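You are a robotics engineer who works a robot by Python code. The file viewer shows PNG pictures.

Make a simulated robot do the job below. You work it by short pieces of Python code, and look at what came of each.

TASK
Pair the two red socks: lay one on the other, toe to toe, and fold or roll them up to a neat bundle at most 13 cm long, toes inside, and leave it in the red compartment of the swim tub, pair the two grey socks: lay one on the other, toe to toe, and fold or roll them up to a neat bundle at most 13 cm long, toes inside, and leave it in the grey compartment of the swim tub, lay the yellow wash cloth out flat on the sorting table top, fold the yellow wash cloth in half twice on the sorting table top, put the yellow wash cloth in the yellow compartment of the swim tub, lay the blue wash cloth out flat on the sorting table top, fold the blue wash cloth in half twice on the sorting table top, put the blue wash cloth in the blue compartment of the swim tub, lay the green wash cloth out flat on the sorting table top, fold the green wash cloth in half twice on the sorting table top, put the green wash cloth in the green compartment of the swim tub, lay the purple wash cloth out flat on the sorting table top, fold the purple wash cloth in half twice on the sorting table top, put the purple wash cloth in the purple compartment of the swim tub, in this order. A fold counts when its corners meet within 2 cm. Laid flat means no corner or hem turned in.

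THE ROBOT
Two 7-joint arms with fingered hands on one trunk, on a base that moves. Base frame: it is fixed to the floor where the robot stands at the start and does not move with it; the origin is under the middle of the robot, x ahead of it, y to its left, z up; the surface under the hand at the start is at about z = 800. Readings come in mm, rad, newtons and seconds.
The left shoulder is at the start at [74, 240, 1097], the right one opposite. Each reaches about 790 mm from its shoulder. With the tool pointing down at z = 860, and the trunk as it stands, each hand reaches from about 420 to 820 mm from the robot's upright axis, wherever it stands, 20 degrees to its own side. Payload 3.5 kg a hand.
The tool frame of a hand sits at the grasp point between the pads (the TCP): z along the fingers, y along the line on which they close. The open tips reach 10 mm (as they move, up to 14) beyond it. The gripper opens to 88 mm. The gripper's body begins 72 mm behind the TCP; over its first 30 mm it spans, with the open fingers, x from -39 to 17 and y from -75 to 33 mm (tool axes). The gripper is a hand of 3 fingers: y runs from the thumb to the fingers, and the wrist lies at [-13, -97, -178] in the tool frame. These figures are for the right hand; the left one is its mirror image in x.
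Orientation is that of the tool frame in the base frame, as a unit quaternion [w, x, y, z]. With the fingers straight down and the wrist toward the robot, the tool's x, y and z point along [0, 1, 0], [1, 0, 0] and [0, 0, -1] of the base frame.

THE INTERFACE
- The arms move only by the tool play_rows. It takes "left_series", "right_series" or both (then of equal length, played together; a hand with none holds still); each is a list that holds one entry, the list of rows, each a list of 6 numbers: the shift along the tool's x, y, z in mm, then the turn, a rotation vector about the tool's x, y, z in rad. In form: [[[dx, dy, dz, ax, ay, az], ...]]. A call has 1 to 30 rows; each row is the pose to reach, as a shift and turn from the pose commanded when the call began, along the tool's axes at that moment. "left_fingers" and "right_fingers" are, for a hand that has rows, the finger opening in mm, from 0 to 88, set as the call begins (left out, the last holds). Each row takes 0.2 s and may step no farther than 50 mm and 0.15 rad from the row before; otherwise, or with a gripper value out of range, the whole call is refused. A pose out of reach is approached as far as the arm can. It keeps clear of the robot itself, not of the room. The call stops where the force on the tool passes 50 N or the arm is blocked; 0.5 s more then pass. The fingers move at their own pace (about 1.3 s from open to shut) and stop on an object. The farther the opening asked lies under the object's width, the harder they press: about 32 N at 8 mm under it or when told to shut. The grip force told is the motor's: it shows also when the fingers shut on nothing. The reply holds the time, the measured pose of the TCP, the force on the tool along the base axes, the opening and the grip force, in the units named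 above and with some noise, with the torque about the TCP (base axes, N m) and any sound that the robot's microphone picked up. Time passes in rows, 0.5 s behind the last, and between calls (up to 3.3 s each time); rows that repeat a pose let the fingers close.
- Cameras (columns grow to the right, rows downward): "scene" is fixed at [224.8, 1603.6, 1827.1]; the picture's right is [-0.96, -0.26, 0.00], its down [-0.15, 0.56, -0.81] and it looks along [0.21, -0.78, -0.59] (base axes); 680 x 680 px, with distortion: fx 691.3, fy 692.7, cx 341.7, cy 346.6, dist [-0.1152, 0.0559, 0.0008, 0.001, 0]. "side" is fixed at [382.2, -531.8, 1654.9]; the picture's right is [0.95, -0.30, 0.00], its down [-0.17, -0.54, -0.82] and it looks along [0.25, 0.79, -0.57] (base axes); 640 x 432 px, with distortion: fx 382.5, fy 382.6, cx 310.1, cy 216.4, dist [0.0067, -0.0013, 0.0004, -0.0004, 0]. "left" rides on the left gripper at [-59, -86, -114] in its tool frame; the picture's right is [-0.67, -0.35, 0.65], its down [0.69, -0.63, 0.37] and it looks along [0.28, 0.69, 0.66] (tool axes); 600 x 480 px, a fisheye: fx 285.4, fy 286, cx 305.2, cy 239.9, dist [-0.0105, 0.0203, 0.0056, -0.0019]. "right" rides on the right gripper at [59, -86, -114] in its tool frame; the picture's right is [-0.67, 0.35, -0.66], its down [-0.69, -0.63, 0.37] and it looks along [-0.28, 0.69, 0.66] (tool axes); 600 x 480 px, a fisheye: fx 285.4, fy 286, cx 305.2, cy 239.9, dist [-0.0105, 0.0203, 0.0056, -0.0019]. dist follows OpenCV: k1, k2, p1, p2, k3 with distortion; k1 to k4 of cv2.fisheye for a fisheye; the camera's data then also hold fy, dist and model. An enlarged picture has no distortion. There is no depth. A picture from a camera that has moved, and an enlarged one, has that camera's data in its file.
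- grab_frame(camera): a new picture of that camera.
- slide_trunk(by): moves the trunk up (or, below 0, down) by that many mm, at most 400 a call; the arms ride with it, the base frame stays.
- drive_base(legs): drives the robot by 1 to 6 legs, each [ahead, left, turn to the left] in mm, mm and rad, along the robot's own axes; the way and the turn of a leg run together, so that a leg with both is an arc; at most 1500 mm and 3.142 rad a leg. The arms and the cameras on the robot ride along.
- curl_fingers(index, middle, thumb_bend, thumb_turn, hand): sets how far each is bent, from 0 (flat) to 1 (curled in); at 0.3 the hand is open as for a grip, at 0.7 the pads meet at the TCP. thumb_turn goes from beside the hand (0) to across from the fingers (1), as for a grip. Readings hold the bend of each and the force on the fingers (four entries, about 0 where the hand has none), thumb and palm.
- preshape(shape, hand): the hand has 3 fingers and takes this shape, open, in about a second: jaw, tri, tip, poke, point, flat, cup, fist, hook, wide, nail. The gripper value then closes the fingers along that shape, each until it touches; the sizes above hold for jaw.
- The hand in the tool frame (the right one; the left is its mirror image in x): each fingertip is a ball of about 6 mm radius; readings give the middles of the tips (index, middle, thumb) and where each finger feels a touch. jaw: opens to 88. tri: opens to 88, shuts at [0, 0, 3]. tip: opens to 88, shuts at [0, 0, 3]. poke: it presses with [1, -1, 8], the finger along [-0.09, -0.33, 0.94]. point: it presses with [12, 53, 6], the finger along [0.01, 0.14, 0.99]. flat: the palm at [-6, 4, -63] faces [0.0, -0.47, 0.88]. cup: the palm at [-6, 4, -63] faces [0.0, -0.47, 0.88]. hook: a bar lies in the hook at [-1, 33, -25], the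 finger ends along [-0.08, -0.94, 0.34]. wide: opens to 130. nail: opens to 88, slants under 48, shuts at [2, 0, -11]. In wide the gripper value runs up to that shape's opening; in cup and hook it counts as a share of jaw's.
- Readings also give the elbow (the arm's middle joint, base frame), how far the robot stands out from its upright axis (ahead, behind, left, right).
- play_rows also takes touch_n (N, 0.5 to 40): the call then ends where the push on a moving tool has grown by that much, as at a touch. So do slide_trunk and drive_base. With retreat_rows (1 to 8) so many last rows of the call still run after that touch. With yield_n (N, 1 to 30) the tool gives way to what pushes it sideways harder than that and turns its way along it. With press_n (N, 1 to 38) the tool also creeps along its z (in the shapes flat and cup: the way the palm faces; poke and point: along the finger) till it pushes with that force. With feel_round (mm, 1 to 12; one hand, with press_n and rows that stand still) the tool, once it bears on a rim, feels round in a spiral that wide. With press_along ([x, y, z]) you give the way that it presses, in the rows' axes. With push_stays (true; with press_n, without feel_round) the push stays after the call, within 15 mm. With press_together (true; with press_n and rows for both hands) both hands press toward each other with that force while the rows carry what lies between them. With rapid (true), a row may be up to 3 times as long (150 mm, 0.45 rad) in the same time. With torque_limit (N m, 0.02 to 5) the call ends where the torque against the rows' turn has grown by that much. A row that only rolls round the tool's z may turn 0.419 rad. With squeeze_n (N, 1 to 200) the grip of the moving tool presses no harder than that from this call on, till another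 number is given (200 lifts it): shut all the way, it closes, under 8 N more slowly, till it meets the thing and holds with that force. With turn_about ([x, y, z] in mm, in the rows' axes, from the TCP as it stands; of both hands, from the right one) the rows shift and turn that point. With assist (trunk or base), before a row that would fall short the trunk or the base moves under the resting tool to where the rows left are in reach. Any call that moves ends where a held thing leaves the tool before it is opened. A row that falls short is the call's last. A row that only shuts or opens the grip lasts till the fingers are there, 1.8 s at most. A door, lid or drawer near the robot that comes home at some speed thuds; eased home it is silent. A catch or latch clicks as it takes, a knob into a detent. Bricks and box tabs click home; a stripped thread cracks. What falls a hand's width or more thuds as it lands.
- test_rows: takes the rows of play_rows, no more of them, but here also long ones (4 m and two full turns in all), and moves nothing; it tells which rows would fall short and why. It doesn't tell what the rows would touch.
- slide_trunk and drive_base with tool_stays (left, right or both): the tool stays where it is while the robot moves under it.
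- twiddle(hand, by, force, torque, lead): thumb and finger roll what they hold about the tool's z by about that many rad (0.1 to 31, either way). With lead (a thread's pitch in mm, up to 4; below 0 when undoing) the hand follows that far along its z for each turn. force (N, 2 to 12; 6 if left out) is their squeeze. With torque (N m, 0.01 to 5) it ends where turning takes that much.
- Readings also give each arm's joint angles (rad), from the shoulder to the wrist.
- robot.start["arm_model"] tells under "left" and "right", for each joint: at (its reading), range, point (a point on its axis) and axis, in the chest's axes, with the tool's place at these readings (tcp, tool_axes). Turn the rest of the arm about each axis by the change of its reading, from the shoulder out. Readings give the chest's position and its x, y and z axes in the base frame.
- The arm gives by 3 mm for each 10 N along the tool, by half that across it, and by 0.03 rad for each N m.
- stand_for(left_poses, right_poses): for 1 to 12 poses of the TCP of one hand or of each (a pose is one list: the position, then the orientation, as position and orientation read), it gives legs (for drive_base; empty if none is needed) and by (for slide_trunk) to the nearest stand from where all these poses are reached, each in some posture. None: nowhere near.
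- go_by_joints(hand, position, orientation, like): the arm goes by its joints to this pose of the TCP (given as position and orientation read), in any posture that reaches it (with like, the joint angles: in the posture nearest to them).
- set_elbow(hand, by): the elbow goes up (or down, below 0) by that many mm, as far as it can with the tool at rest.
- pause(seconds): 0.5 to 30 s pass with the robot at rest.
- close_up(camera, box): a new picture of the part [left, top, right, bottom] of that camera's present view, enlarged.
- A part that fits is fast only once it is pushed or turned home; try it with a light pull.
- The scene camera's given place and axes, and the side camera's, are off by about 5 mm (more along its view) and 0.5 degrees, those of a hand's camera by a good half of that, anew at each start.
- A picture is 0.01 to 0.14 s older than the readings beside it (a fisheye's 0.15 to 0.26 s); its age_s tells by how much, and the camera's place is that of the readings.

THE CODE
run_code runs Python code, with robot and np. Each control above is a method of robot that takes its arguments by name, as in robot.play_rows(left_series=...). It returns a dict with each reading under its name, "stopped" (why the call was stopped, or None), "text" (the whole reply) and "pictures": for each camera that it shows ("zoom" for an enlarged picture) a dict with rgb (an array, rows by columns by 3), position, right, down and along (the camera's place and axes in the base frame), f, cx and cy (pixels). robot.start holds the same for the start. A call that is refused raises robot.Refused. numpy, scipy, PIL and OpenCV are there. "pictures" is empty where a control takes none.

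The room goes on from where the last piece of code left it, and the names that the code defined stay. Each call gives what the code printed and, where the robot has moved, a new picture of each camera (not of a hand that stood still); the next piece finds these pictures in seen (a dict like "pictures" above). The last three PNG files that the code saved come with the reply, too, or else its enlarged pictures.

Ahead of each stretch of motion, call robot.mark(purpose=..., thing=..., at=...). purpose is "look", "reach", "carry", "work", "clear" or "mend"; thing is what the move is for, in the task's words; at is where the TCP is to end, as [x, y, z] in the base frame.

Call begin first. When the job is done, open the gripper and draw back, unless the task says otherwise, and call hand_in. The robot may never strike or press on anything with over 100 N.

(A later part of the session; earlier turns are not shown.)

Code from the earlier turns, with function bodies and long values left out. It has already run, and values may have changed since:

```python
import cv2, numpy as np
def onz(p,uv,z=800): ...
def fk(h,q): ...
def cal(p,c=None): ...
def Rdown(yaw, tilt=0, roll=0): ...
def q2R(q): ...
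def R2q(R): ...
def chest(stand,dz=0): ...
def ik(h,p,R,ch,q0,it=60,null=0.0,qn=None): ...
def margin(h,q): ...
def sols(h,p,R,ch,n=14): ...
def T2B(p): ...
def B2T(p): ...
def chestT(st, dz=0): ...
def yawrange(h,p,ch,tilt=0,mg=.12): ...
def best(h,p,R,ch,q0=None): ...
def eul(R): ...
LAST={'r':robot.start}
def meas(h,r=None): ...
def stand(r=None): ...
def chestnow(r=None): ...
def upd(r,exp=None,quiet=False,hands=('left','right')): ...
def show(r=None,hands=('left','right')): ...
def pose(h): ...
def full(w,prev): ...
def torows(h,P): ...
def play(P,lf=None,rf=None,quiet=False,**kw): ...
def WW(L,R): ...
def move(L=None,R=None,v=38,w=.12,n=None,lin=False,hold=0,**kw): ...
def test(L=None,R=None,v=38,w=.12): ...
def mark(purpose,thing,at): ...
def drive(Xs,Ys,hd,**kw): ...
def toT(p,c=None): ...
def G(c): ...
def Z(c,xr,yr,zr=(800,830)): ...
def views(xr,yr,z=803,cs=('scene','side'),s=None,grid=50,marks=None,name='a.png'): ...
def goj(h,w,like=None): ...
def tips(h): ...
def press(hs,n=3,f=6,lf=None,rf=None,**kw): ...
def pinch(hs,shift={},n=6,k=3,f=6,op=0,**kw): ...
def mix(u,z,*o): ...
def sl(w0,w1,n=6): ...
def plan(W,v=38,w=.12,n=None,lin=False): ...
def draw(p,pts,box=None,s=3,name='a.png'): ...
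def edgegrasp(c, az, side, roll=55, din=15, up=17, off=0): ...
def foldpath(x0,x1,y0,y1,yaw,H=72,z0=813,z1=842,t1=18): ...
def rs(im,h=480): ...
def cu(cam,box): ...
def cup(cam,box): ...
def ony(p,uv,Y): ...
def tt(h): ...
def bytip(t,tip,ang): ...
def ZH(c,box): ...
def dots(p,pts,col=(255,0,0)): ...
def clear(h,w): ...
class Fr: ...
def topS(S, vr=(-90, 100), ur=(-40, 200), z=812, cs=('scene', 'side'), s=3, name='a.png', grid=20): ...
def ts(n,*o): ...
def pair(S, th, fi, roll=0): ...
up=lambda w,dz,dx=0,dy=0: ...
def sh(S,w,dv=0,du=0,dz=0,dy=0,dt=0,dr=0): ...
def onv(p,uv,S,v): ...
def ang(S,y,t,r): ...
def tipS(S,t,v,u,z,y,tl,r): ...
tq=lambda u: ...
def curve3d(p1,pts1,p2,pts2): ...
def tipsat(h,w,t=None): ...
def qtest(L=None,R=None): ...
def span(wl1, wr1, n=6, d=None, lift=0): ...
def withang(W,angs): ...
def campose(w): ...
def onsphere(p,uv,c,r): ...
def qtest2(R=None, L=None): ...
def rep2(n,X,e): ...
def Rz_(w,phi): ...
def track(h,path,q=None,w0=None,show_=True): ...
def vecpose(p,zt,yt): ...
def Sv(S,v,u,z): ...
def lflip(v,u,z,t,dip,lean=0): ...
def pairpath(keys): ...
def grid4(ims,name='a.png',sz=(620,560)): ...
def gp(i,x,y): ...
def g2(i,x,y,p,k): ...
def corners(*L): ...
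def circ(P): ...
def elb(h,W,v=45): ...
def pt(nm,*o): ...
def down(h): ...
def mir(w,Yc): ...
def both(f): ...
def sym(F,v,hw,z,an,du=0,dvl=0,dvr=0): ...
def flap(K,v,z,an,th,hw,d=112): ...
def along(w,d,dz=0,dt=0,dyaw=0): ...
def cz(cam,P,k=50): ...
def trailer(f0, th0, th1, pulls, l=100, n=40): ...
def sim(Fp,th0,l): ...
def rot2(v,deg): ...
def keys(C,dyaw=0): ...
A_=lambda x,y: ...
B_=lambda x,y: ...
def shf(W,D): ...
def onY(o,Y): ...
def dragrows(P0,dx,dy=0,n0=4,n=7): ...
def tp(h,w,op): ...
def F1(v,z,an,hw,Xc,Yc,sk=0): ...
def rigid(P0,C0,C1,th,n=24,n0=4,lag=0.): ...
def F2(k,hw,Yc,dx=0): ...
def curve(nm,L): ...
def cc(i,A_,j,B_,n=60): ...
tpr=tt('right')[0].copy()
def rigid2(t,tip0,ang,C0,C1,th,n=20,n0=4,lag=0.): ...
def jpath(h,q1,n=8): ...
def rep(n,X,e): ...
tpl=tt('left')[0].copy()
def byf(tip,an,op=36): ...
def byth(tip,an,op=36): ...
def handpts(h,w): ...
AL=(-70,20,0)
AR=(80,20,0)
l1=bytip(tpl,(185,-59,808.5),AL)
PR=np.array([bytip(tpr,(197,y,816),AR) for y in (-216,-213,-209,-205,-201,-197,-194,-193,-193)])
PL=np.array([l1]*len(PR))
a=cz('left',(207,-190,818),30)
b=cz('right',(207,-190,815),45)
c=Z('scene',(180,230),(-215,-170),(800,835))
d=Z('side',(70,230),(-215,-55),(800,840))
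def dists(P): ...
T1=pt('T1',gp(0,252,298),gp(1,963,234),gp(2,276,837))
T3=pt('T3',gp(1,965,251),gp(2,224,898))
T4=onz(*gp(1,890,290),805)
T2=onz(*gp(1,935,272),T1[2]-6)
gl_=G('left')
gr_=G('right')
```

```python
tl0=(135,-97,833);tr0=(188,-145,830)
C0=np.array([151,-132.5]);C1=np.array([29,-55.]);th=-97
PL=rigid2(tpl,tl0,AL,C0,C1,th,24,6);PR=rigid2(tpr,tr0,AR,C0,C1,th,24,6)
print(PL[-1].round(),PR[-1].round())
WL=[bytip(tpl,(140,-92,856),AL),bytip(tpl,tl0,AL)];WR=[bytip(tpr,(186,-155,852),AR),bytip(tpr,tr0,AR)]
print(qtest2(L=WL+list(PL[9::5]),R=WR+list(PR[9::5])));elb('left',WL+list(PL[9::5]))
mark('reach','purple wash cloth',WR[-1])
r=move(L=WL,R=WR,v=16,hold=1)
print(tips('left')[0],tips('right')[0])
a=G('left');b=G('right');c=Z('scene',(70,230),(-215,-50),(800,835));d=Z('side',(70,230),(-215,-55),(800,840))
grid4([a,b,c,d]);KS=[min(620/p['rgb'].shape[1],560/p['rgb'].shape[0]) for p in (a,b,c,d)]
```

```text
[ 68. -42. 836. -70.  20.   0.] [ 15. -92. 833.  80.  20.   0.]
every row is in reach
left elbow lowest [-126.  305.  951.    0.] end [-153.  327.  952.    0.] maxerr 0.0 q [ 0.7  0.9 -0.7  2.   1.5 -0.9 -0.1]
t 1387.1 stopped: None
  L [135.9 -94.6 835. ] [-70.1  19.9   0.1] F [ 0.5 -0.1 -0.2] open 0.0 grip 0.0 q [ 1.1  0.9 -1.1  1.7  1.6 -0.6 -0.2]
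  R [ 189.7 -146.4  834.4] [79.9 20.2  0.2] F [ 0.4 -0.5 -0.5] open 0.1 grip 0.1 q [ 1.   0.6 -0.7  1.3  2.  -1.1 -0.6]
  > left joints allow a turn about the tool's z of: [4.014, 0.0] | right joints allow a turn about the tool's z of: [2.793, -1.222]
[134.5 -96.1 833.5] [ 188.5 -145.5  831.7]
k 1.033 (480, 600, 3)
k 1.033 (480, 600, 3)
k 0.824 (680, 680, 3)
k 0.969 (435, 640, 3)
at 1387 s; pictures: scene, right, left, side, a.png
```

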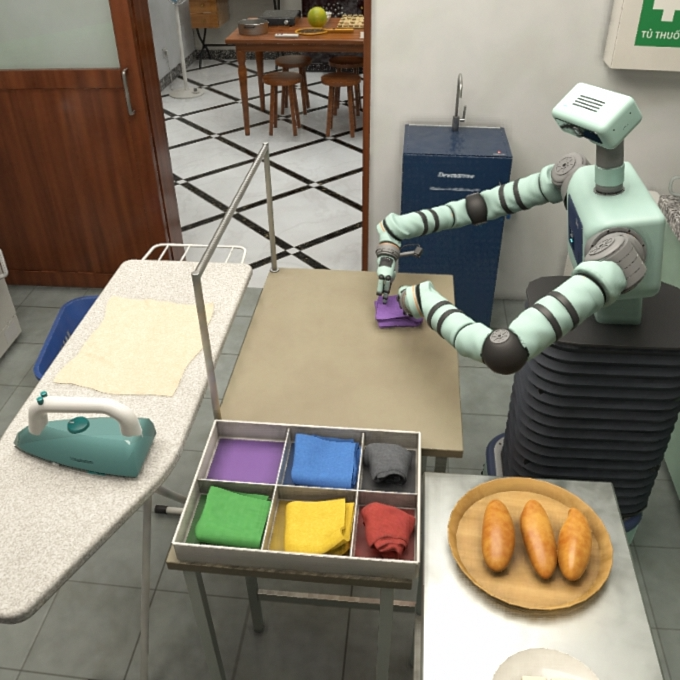

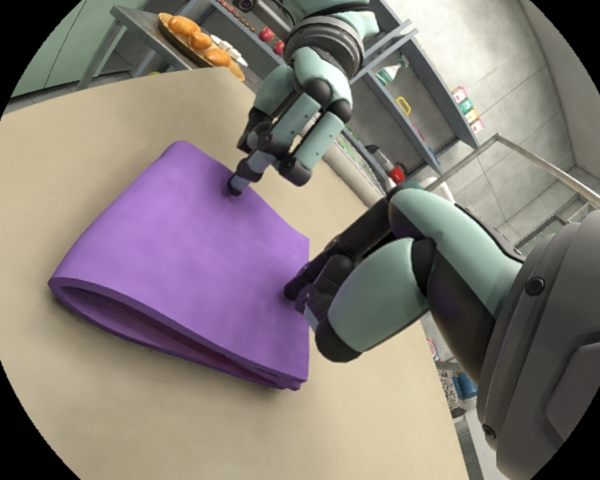

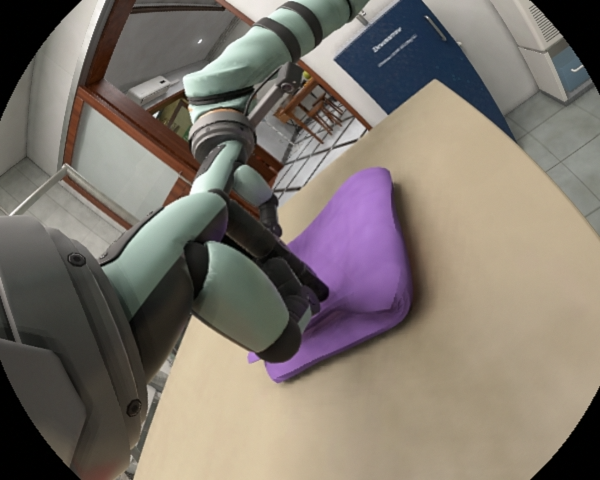

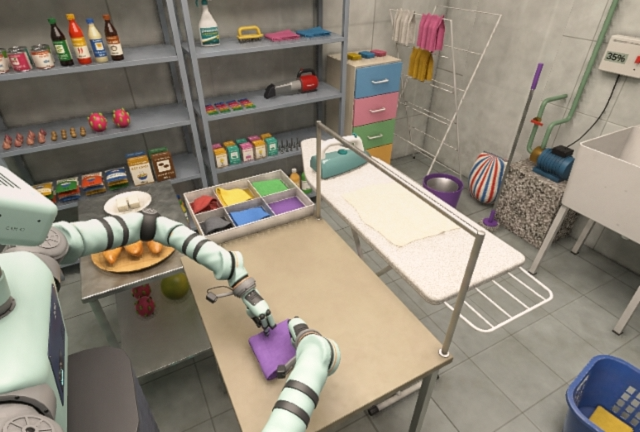

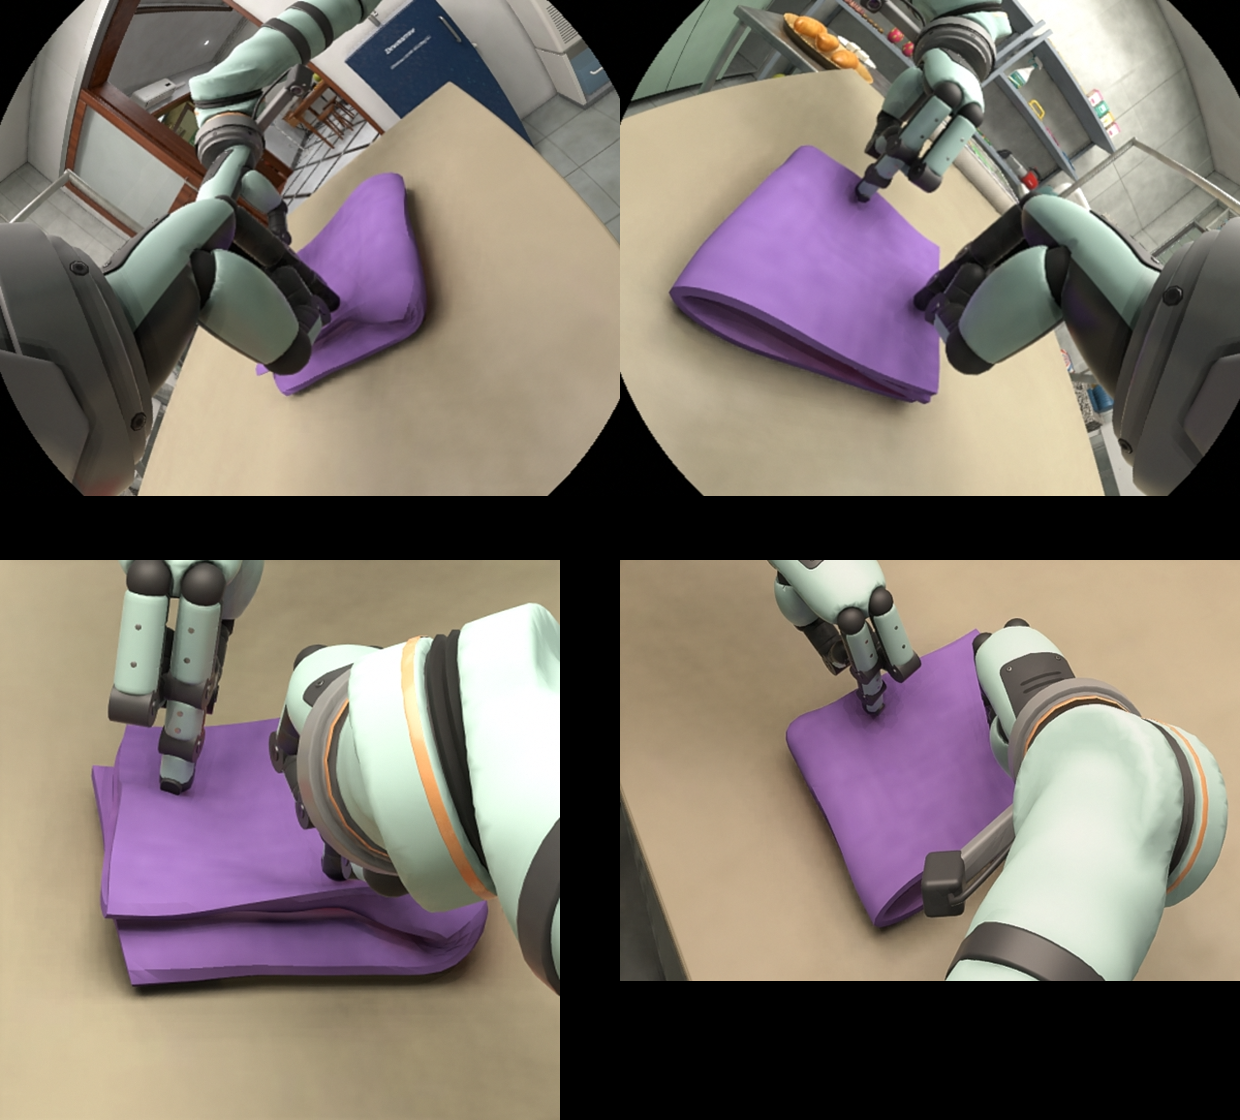

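```python
mark('carry','purple wash cloth',PR[-1])
r=play({'left':PL,'right':PR},press_n=2.3,press_along=down('left'))
print(tips('left')[0],tips('right')[0])
a=G('left');b=G('right');c=Z('scene',(-45,110),(-130,20),(790,835));d=Z('side',(-45,110),(-130,20),(790,840))
grid4([a,b,c,d]);KS=[min(620/p['rgb'].shape[1],560/p['rgb'].shape[0]) for p in (a,b,c,d)]
```

```text
t 1393.6 stopped: None
  L [ 66.7 -40.4 821.1] [-70.1  19.9   0.1] F [-0.2  0.5  2.3] open 0.0 grip 0.0 q [ 0.9  1.1 -1.1  2.   1.5 -0.5 -0.1]
  R [ 15.3 -91.4 821.7] [79.9 20.2  0.2] F [0.5 0.3 1.6] open 0.1 grip 0.2 q [ 0.8  0.7 -0.9  2.   1.4 -0.9 -0. ]
  > left joints allow a turn about the tool's z of: [0.0, 0.0] | right joints allow a turn about the tool's z of: [1.571, -4.189]
[ 62.7 -37.8 819.6] [ 11.3 -98.  821.2]
k 1.033 (480, 600, 3)
k 1.033 (480, 600, 3)
k 0.824 (680, 680, 3)
k 0.969 (435, 640, 3)
at 1394 s; pictures: scene, right, left, side, a.png
```

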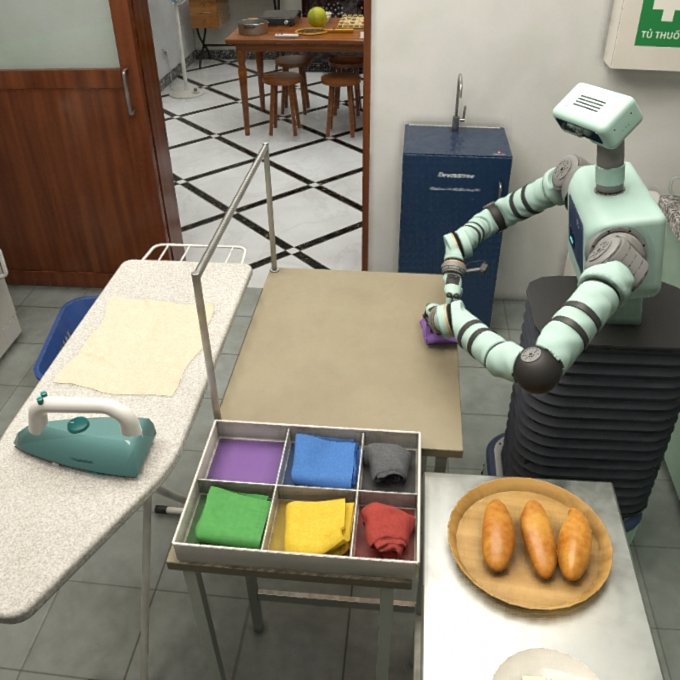

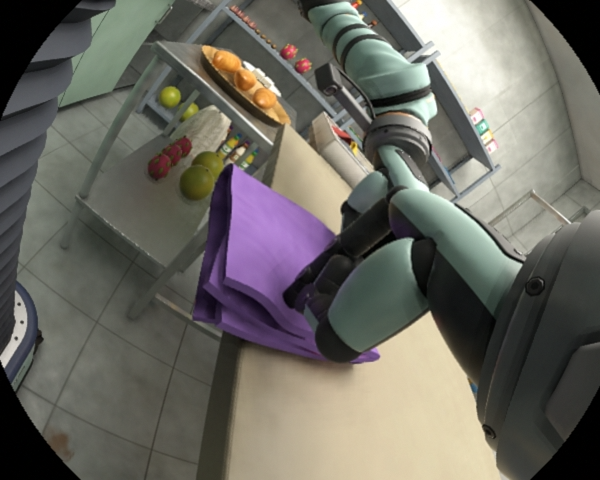

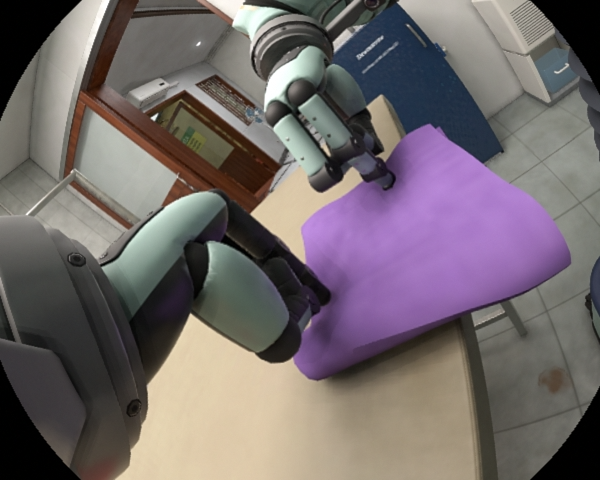

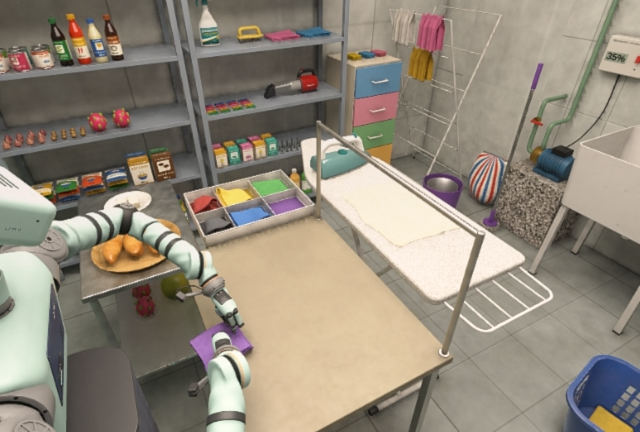

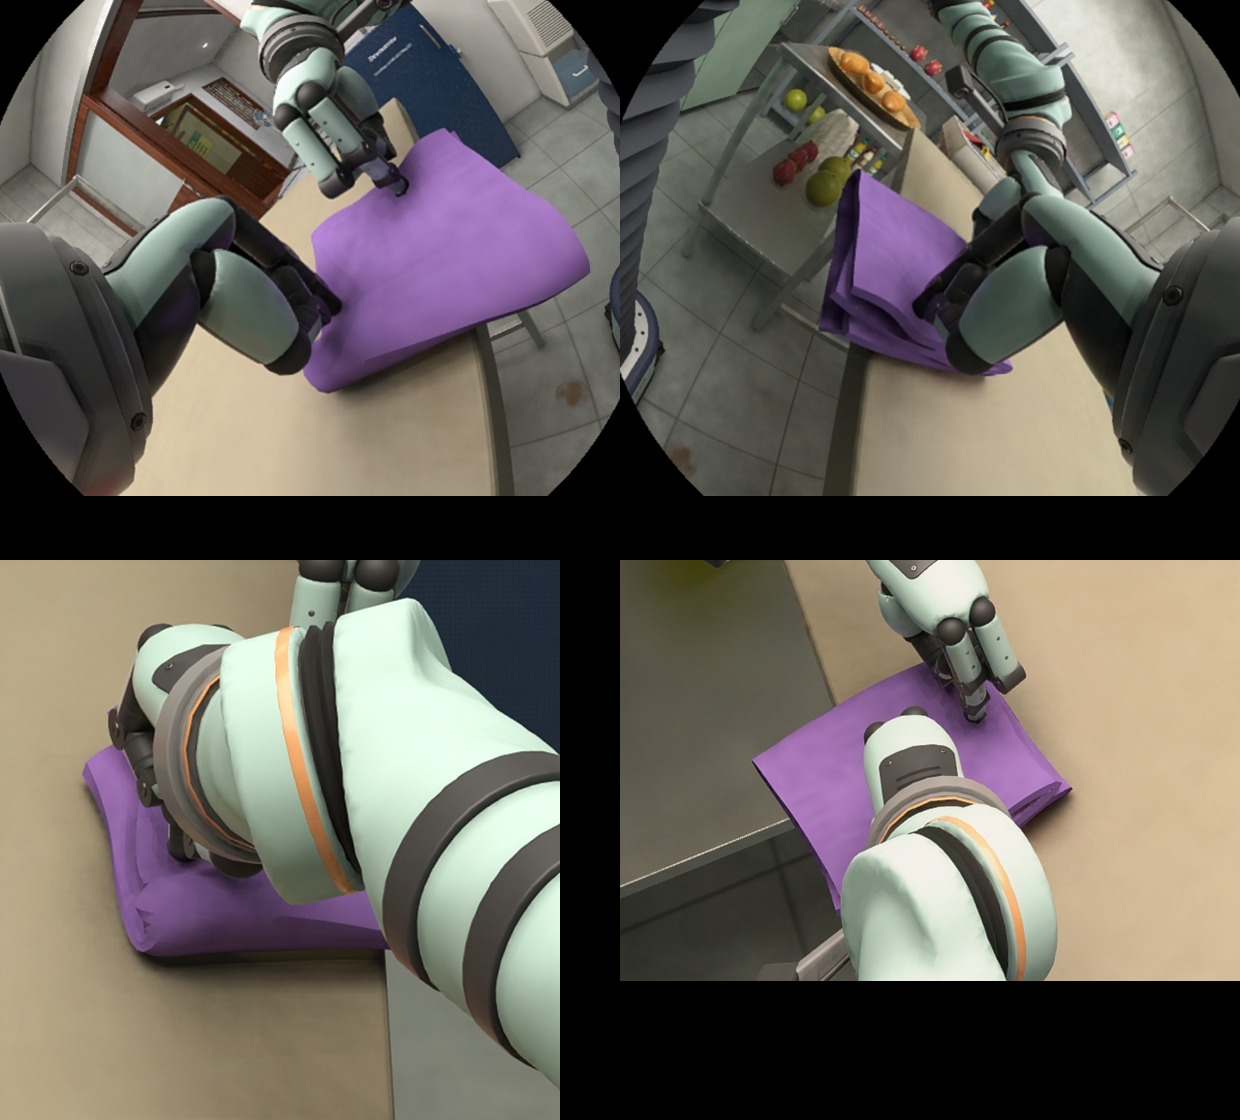

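```python
pt('near-left',gp(3,753,762),gp(1,860,170),gp(0,590,268));pt('far-right',gp(3,1072,789),gp(1,1012,372),gp(2,85,775));print('far-left',onz(*gp(2,145,950),810).round(),onz(*gp(0,326,392),806).round())
a=cz('left',(-22,-122,815),28);b=cz('right',(-15,-115,812),70)
grid4([a,b]);KS=[min(620/p['rgb'].shape[1],560/p['rgb'].shape[0]) for p in (a,b)]
```

```text
near-left [-49.  -2. 809.] [4.3, 4.2, 1.9]
far-right [ 96. -99. 811.] [4.4, 9.0, 6.9]
far-left [ 75.   7. 810.] [ 75.   5. 806.]
k 0.933 (600, 600, 3)
k 0.933 (600, 600, 3)
at 1394 s; pictures: a.png
```

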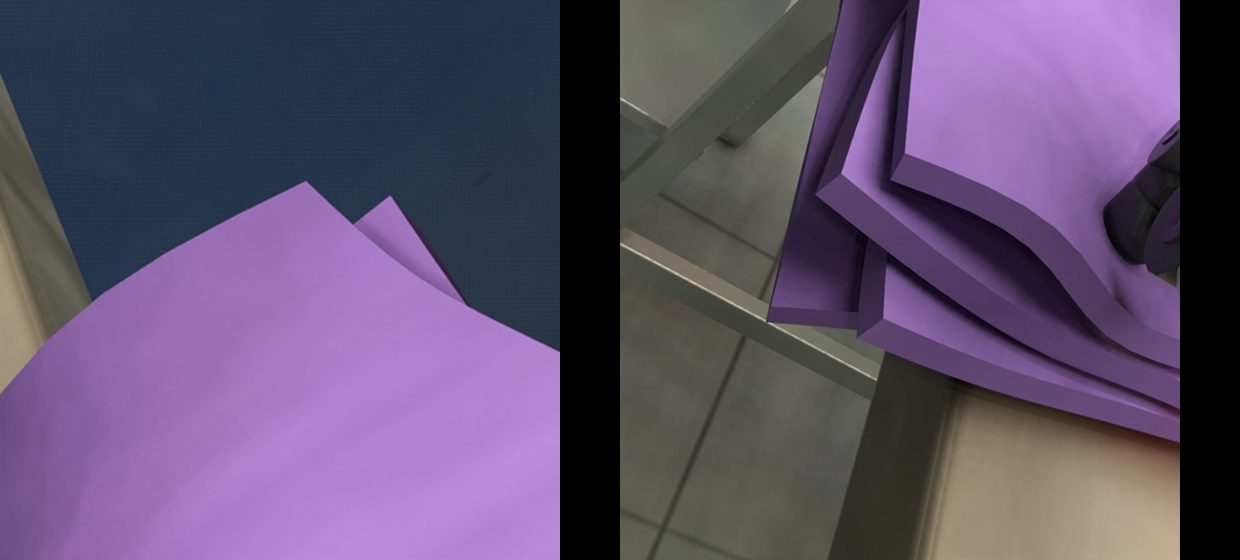

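```python
T1=pt('T1',gp(0,306,182),gp(1,906,155));T2=pt('T2',gp(0,390,196),gp(1,842,175));print(onz(*gp(1,884,317),811).round(),onz(*gp(1,771,307),795).round())
Cc=np.array([14,-93.])
def rig0(h,C0,C1,th,n,n0):
    p=pose(h);R_=rigid(p,C0,C1,th,n,n0);R_[:,3]=p[3];return R_
r=play({h:rig0(h,Cc,Cc+[-3,0],-10,7,2) for h in ('left','right')},press_n=2.3,press_along=down('left'))
print(tips('left')[0],tips('right')[0])
a=G('left');b=G('right');c=Z('scene',(-45,110),(-130,20),(790,835));d=Z('side',(-45,110),(-130,20),(790,840))
grid4([a,b,c,d]);KS=[min(620/p['rgb'].shape[1],560/p['rgb'].shape[0]) for p in (a,b,c,d)]
```

```text
T1 [ -29. -117.  824.] [0.3, 0.3]
T2 [ -33. -119.  818.] [0.2, 0.2]
[ -19. -127.  811.] [ -26. -121.  795.]
t 1396.0 stopped: None
  L [ 71.1 -50.  820.9] [-70.1  19.9   0.1] F [ 0.1 -0.1  2.4] open 0.0 grip 0.0 q [ 0.9  1.  -1.1  2.   1.5 -0.5 -0.1]
  R [ 12.  -91.1 821.8] [79.9 20.2  0.2] F [-0.1  0.6  1.2] open 0.1 grip 0.1 q [ 0.8  0.7 -0.9  2.   1.4 -0.9 -0. ]
  > left joints allow a turn about the tool's z of: [0.0, 0.0] | right joints allow a turn about the tool's z of: [1.571, -4.189]
[ 66.8 -47.7 818.5] [  7.4 -97.9 819.7]
k 1.033 (480, 600, 3)
k 1.033 (480, 600, 3)
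k 0.824 (680, 680, 3)
k 0.969 (435, 640, 3)
at 1396 s; pictures: scene, left, side, a.png
```

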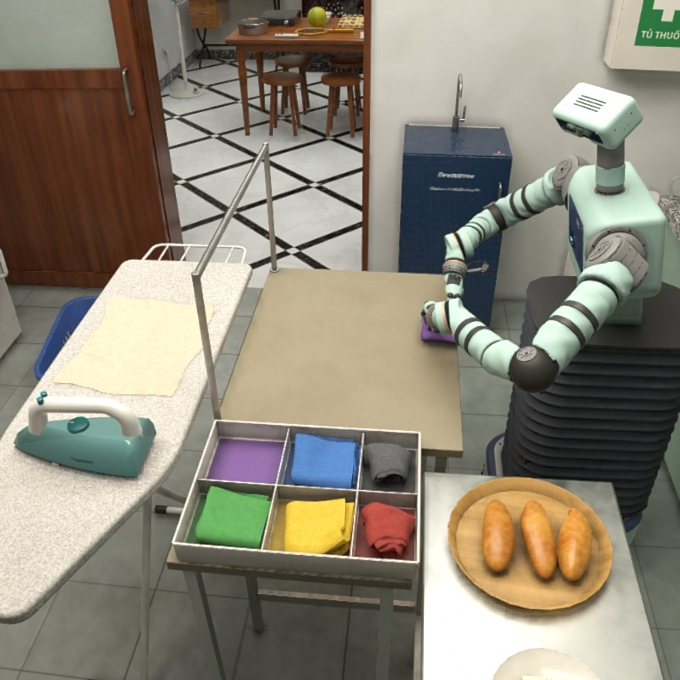

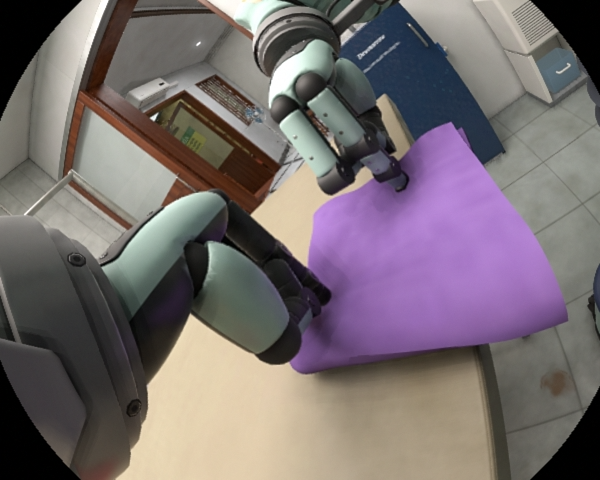

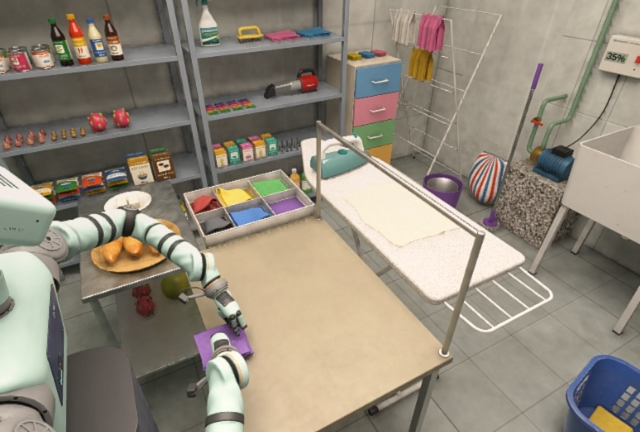

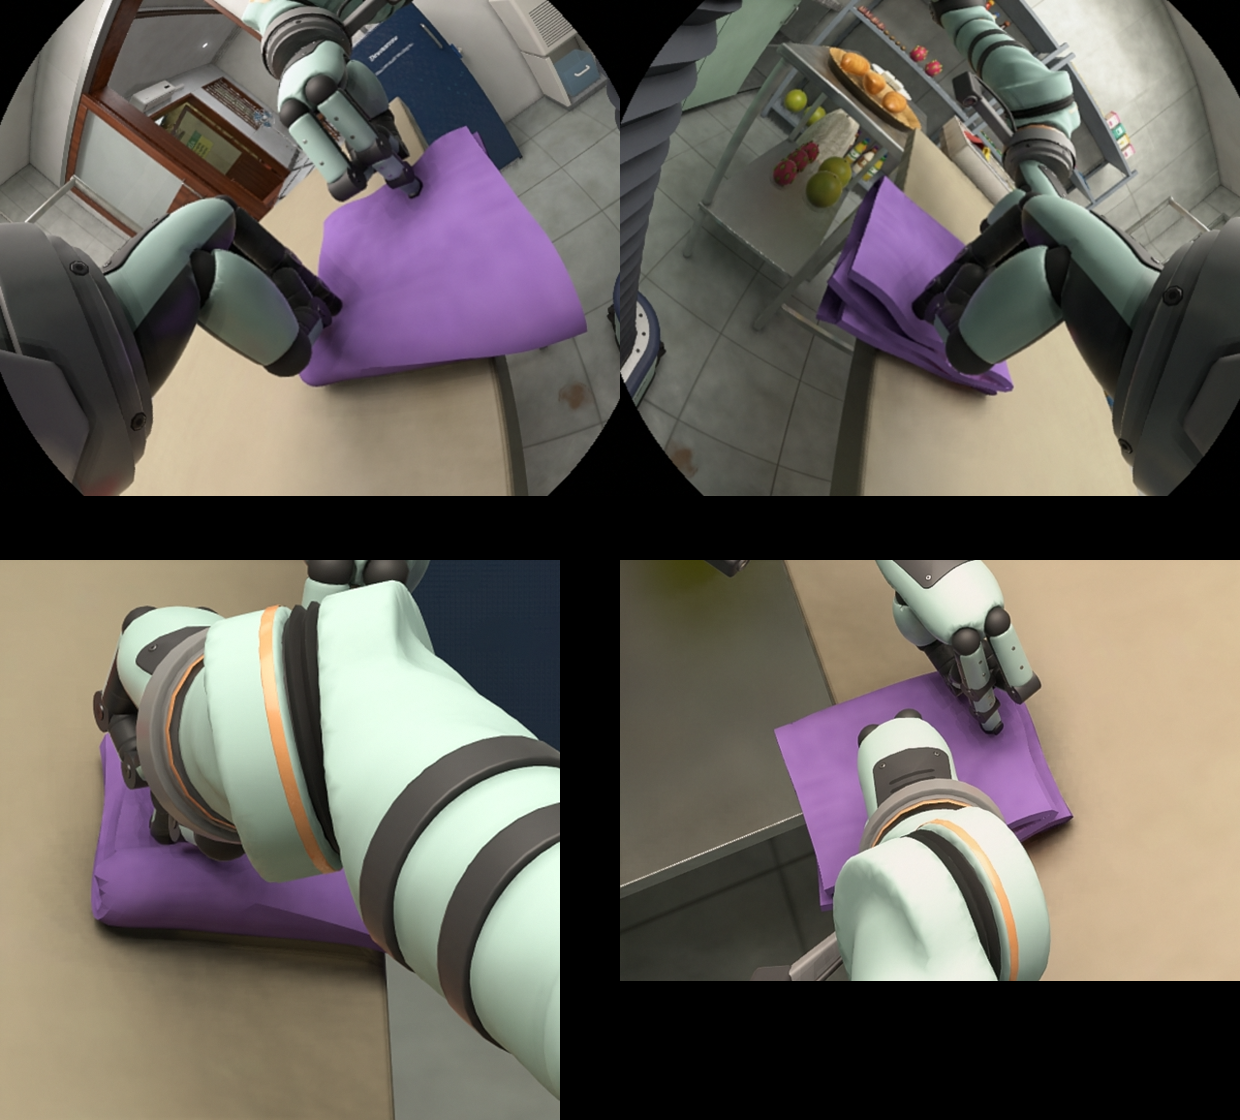

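```python
pt('near-left',gp(3,775,730),gp(1,884,177),gp(0,586,328));print('far-right',onz(*gp(3,1072,817),818).round(),'far-left',onz(*gp(2,97,918),810).round(),'stack',onz(*gp(3,821,905),805).round())
Yg=-55
WL0=[(66,-42,850,-68,21,0),(52,-34,876,-64,26,0)]
for W in ([(-10,-30,885,-55,48,0),(-58,-45,852,-25,59,0),(-52,Yg,808,-3,62,0),(9,Yg,796,0,62,0)],
          [(0,-10,890,-50,55,0),(-55,-20,850,-30,65,0),(-52,Yg+8,808,-10,63,0),(9,Yg,796,-6,62,0)]):
    P=plan({'left':WL0+W},v=40,w=.14)['left'];print(len(P));t=robot.test_rows(left_series=[torows('left',P[:30])]);print(t['text'][:400]);q=track('left',WL0+W)
```

```text
near-left [-33.   8. 813.] [3.3, 3.5, 1.8]
far-right [  86. -124.  818.] far-left [ 90.  -9. 810.] stack [ -39. -105.  805.]
17
every row is in reach
left fingertips at the last pose, as now bent (base frame): [[333.0, 138.0, 793.0], [295.0, 141.0, 811.0], [301.0, 129.0, 809.0]]
[ 0.8  1.  -0.8  2.1  1.5 -0.7 -0. ] 0.0 elb [-143.  342.  984.] z [ 0.1 -0.3 -0.9] y [ 0.3 -0.9  0.4] wr [ 20. 106. 981.]
[ 0.6  1.  -0.7  2.2  1.3 -0.7  0.1] 0.0 elb [-170.  357.  980.] z [ 0.2 -0.4 -0.9] y [ 0.4 -0.8  0.4] wr [ -9. 120. 993.]
[ 0.1  1.  -0.5  2.4  0.8 -0.2  0. ] 0.0 elb [-293.  362.  927.] z [ 0.4 -0.6 -0.7] y [ 0.4 -0.6  0.7] wr [-112.  139.  932.]
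[-0.5  0.3 -0.6  2.3  0.1  0.  -0.2] 0.0 elb [-494.  178.  871.] z [ 0.8 -0.4 -0.5] y [ 0.5 -0.2  0.9] wr [-236.   52.  861.]
[-0.3  0.2 -0.9  2.1  0.9  0.9 -1.6] 0.0 elb [-450.  174.  845.] z [ 0.9 -0.1 -0.5] y [ 0.5 -0.   0.9] wr [-254.  -31.  806.]
[-0.   0.3 -0.9  1.9  1.1  1.1 -1.8] 0.0 elb [-361.  189.  821.] z [ 0.9  0.  -0.5] y [0.5 0.  0.9] wr [-194.  -42.  794.]
16
every row is in reach
left fingertips at the last pose, as now bent (base frame): [[333.0, 138.0, 793.0], [295.0, 145.0, 811.0], [301.0, 133.0, 809.0]]
[ 0.8  1.  -0.8  2.1  1.5 -0.7 -0. ] 0.0 elb [-143.  342.  984.] z [ 0.1 -0.3 -0.9] y [ 0.3 -0.9  0.4] wr [ 20. 106. 981.]
[ 0.6  1.  -0.7  2.2  1.3 -0.7  0.1] 0.0 elb [-170.  357.  980.] z [ 0.2 -0.4 -0.9] y [ 0.4 -0.8  0.4] wr [ -9. 120. 993.]
[ 0.   0.9 -0.5  2.3  0.7 -0.  -0. ] 0.0 elb [-318.  360.  924.] z [ 0.5 -0.6 -0.6] y [ 0.4 -0.4  0.8] wr [-120.  153.  913.]
[-0.4  0.5 -0.6  2.3  0.5  0.3 -0.5] 0.0 elb [-455.  258.  878.] z [ 0.8 -0.5 -0.4] y [ 0.4 -0.2  0.9] wr [-224.   92.  837.]
[-0.3  0.4 -0.8  2.1  0.9  0.8 -1.5] 0.0 elb [-440.  210.  850.] z [ 0.9 -0.1 -0.5] y [ 0.5 -0.1  0.9] wr [-249.    1.  802.]
[-0.   0.4 -0.9  2.   1.1  1.  -1.7] 0.0 elb [-362.  208.  826.] z [ 0.9 -0.1 -0.5] y [ 0.5 -0.1  0.9] wr [-191.  -21.  794.]
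at 1396 s; pictures: scene, side
```

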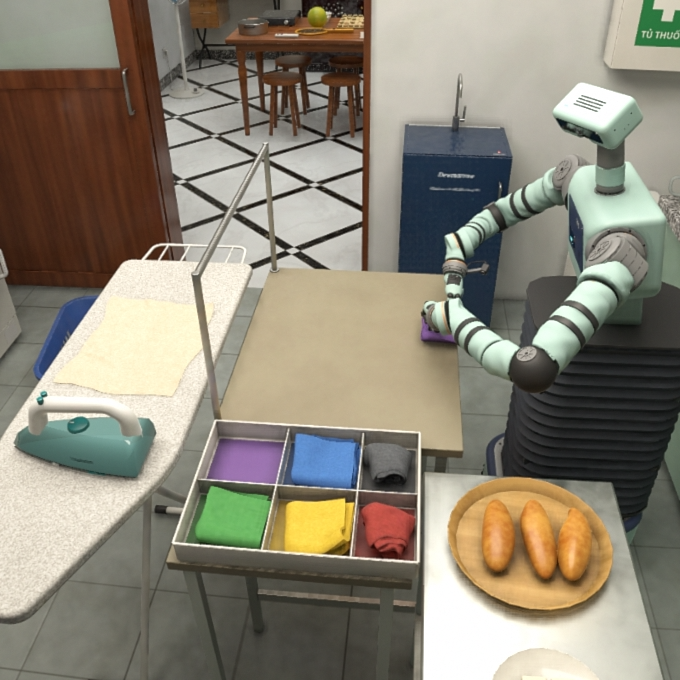

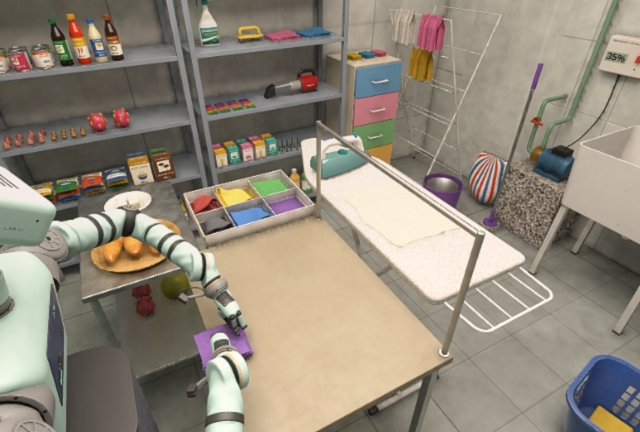

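```python
mark('clear','purple wash cloth',(25,-215,905))
pr=tuple(pose('right'))
r=move(L=[(69,-46,848,-69,21,0),(48,-30,882,-62,28,0)],R=[up(pr,28,0,-6),(25,-215,905,72,16,0)],v=24)
r=robot.preshape(shape='jaw',hand='left');LAST['r']=r
W=[(-8,-28,886,-52,46,0),(-46,-46,850,-22,57,0),(-42,Yg,812,-4,61,0)]
P=plan({'left':W+[(9,Yg,796,-2,62,0)]},v=30,w=.12)['left'];t=robot.test_rows(left_series=[torows('left',P[:30])]);print(t['text'][:300])
for w in W:print(tp('left',w,82).round())
a=Z('side',(-45,110),(-130,20),(790,840));b=G('right');c=Z('scene',(-45,110),(-130,20),(790,835));d=G('left')
grid4([a,b,c,d]);KS=[min(620/p['rgb'].shape[1],560/p['rgb'].shape[0]) for p in (a,b,c,d)]
```

```text
t 1398.5 stopped: None
  L [ 47.9 -31.5 881.1] [-62.4  27.8   0.2] F [-0.1 -0.6  0.1] open 0.0 grip 0.0 q [ 0.7  1.2 -0.8  2.3  1.1 -0.5  0.3]
  R [  22.5 -217.4  903.9] [71.9 16.1  0. ] F [ 0.3 -0.5 -0.2] open 0.1 grip 0.1 q [ 0.7  1.1 -0.6  2.3  1.7 -0.9  0.1]
  > left joints allow a turn about the tool's z of: [0.0, -1.92] | right joints allow a turn about the tool's z of: [0.873, -4.363]
every row is in reach
left fingertips at the last pose, as now bent (base frame): [[357.0, 138.0, 838.0], [355.0, 152.0, 836.0], [310.0, 137.0, 751.0]]
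[[ 10. -59. 918.]
 [ 21. -50. 918.]
 [-27.  -4. 850.]]
[[-21. -61. 888.]
 [-16. -48. 888.]
 [-68. -37. 809.]]
[[-16. -62. 852.]
 [-15. -48. 852.]
 [-62. -54. 769.]]
k 0.969 (435, 640, 3)
k 1.033 (480, 600, 3)
k 0.824 (680, 680, 3)
k 1.033 (480, 600, 3)
at 1400 s; pictures: scene, right, left, side, a.png
```

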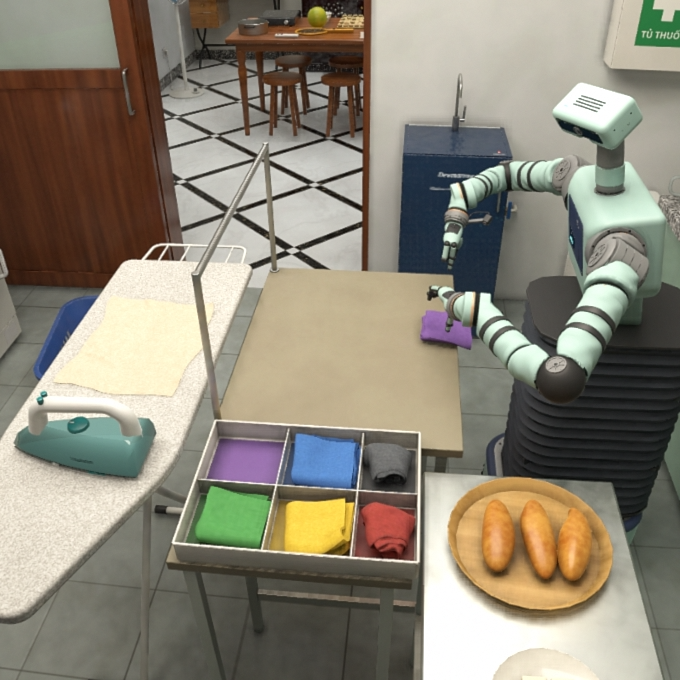

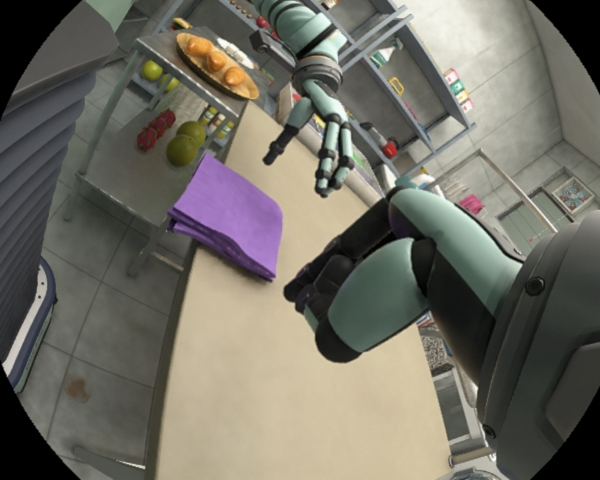

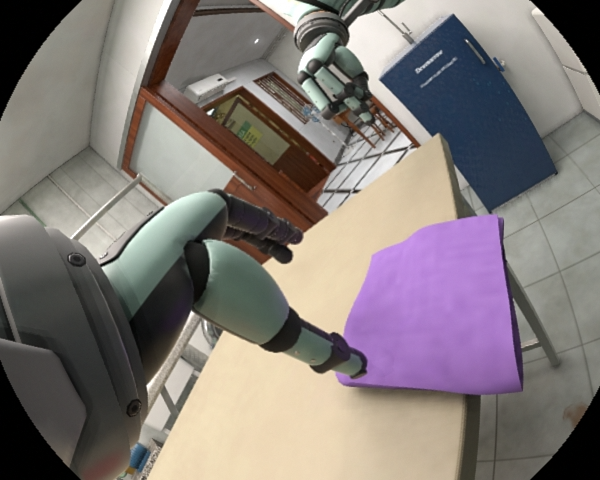

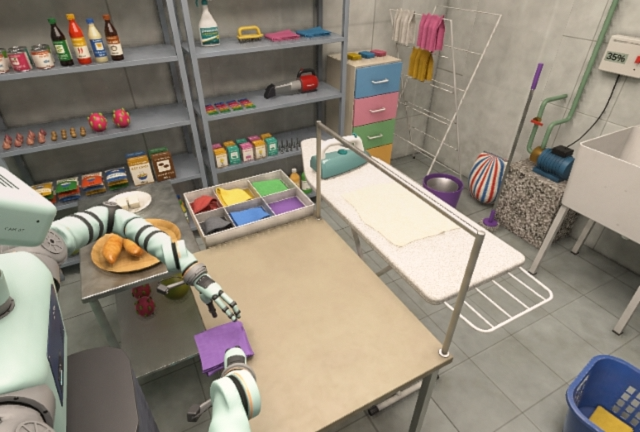

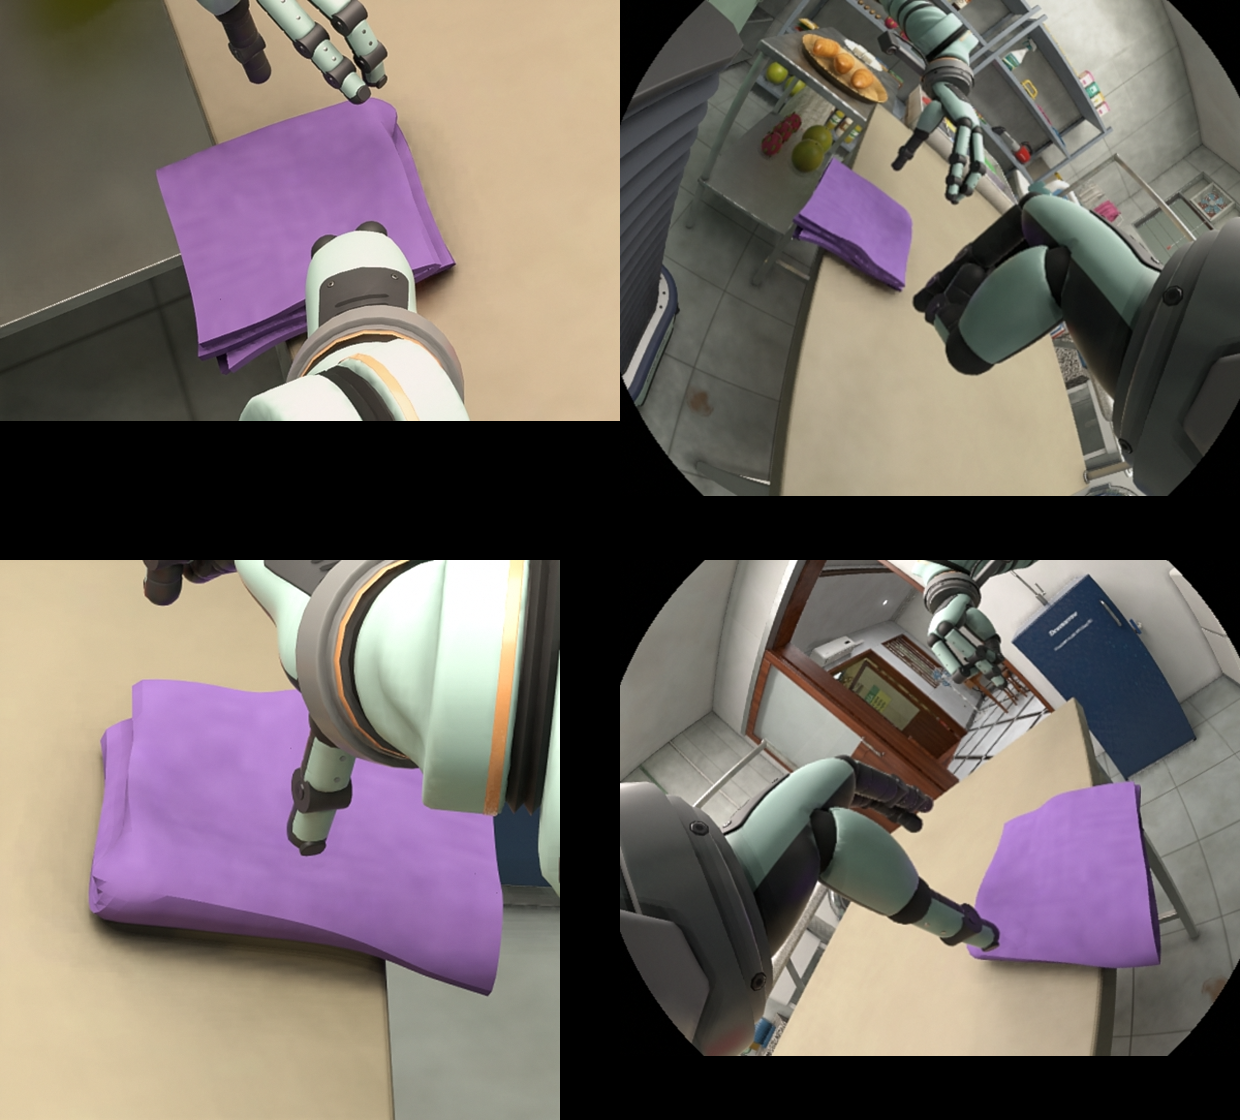

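```python
a=Z('side',(-42,-12),(-130,-100),(795,828));b=cz('right',(-28,-115,810),22);c=cz('left',(-30,-112,820),22)
grid4([a,b,c]);KS=[min(620/p['rgb'].shape[1],560/p['rgb'].shape[0]) for p in (a,b,c)]
```

```text
k 0.969 (435, 640, 3)
k 0.933 (600, 600, 3)
k 0.933 (600, 600, 3)
at 1400 s; pictures: a.png
```

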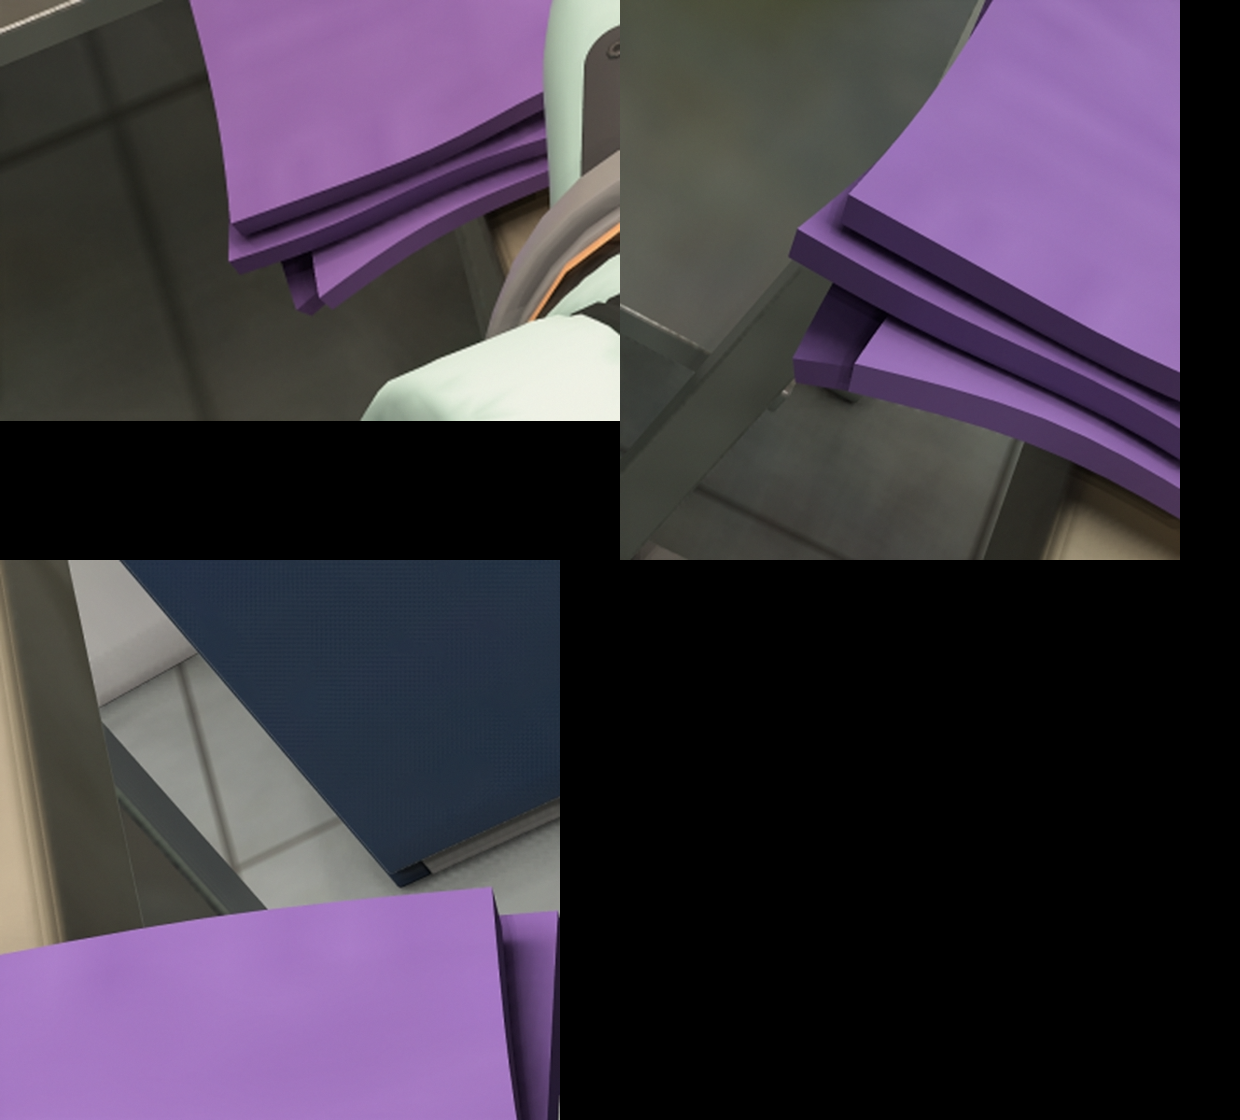

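```python
T1=pt('T1',gp(0,231,223),gp(1,849,194),gp(2,491,887));T2=pt('T2',gp(0,229,261),gp(1,798,229),gp(2,557,911));T3=pt('T3',gp(0,319,294),gp(1,857,364));T4=pt('T4',gp(0,294,305),gp(1,795,359));dists([T1,T2,T3,T4])
```

```text
T1 [ -40. -108.  811.] [0.2, 1.5, 1.3]
T2 [ -42. -110.  805.] [0.2, 1.5, 1.4]
T3 [ -30. -125.  806.] [0.9, 0.9]
T4 [ -33. -116.  793.] [1.1, 1.1]
{'12': (7, 3), '13': (20, 20), '14': (21, 10), '23': (19, 19), '24': (16, 10), '34': (16, 10)}
at 1400 s; pictures: none, as the robot has not moved
```

```python
Yg=-58
W=[(-8,-28,886,-52,46,0),(-48,-46,852,-22,57,0),(-44,Yg,812,-4,61,0)]
mark('reach','purple wash cloth',(9,Yg,796))
r=move(L=W,lf=82,v=28,w=.11,hold=1)
print(tips('left'),B2T(r['left_elbow']))
a=Z('side',(-80,110),(-130,20),(760,860));b=G('right');c=Z('scene',(-80,110),(-130,20),(760,860));d=G('left')
grid4([a,b,c,d]);KS=[min(620/p['rgb'].shape[1],560/p['rgb'].shape[0]) for p in (a,b,c,d)]
```

```text
t 1404.3 stopped: None
  L [-44.4 -57.6 811.7] [-4.2 60.8  0.1] F [-0.4  0.6  0. ] open 83.0 grip 0.1 q [-0.3  0.3 -0.9  2.1 -1.7 -0.9  1.9]
  > left joints allow a turn about the tool's z of: [4.887, -0.175]
[[-19.3 -64.5 851.4]
 [-18.5 -50.4 851.4]
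 [-66.2 -55.9 769.3]] [-436.8  184.9  842.7]
k 0.969 (435, 640, 3)
k 1.033 (480, 600, 3)
k 0.824 (680, 680, 3)
k 1.033 (480, 600, 3)
at 1404 s; pictures: scene, left, side, a.png
```

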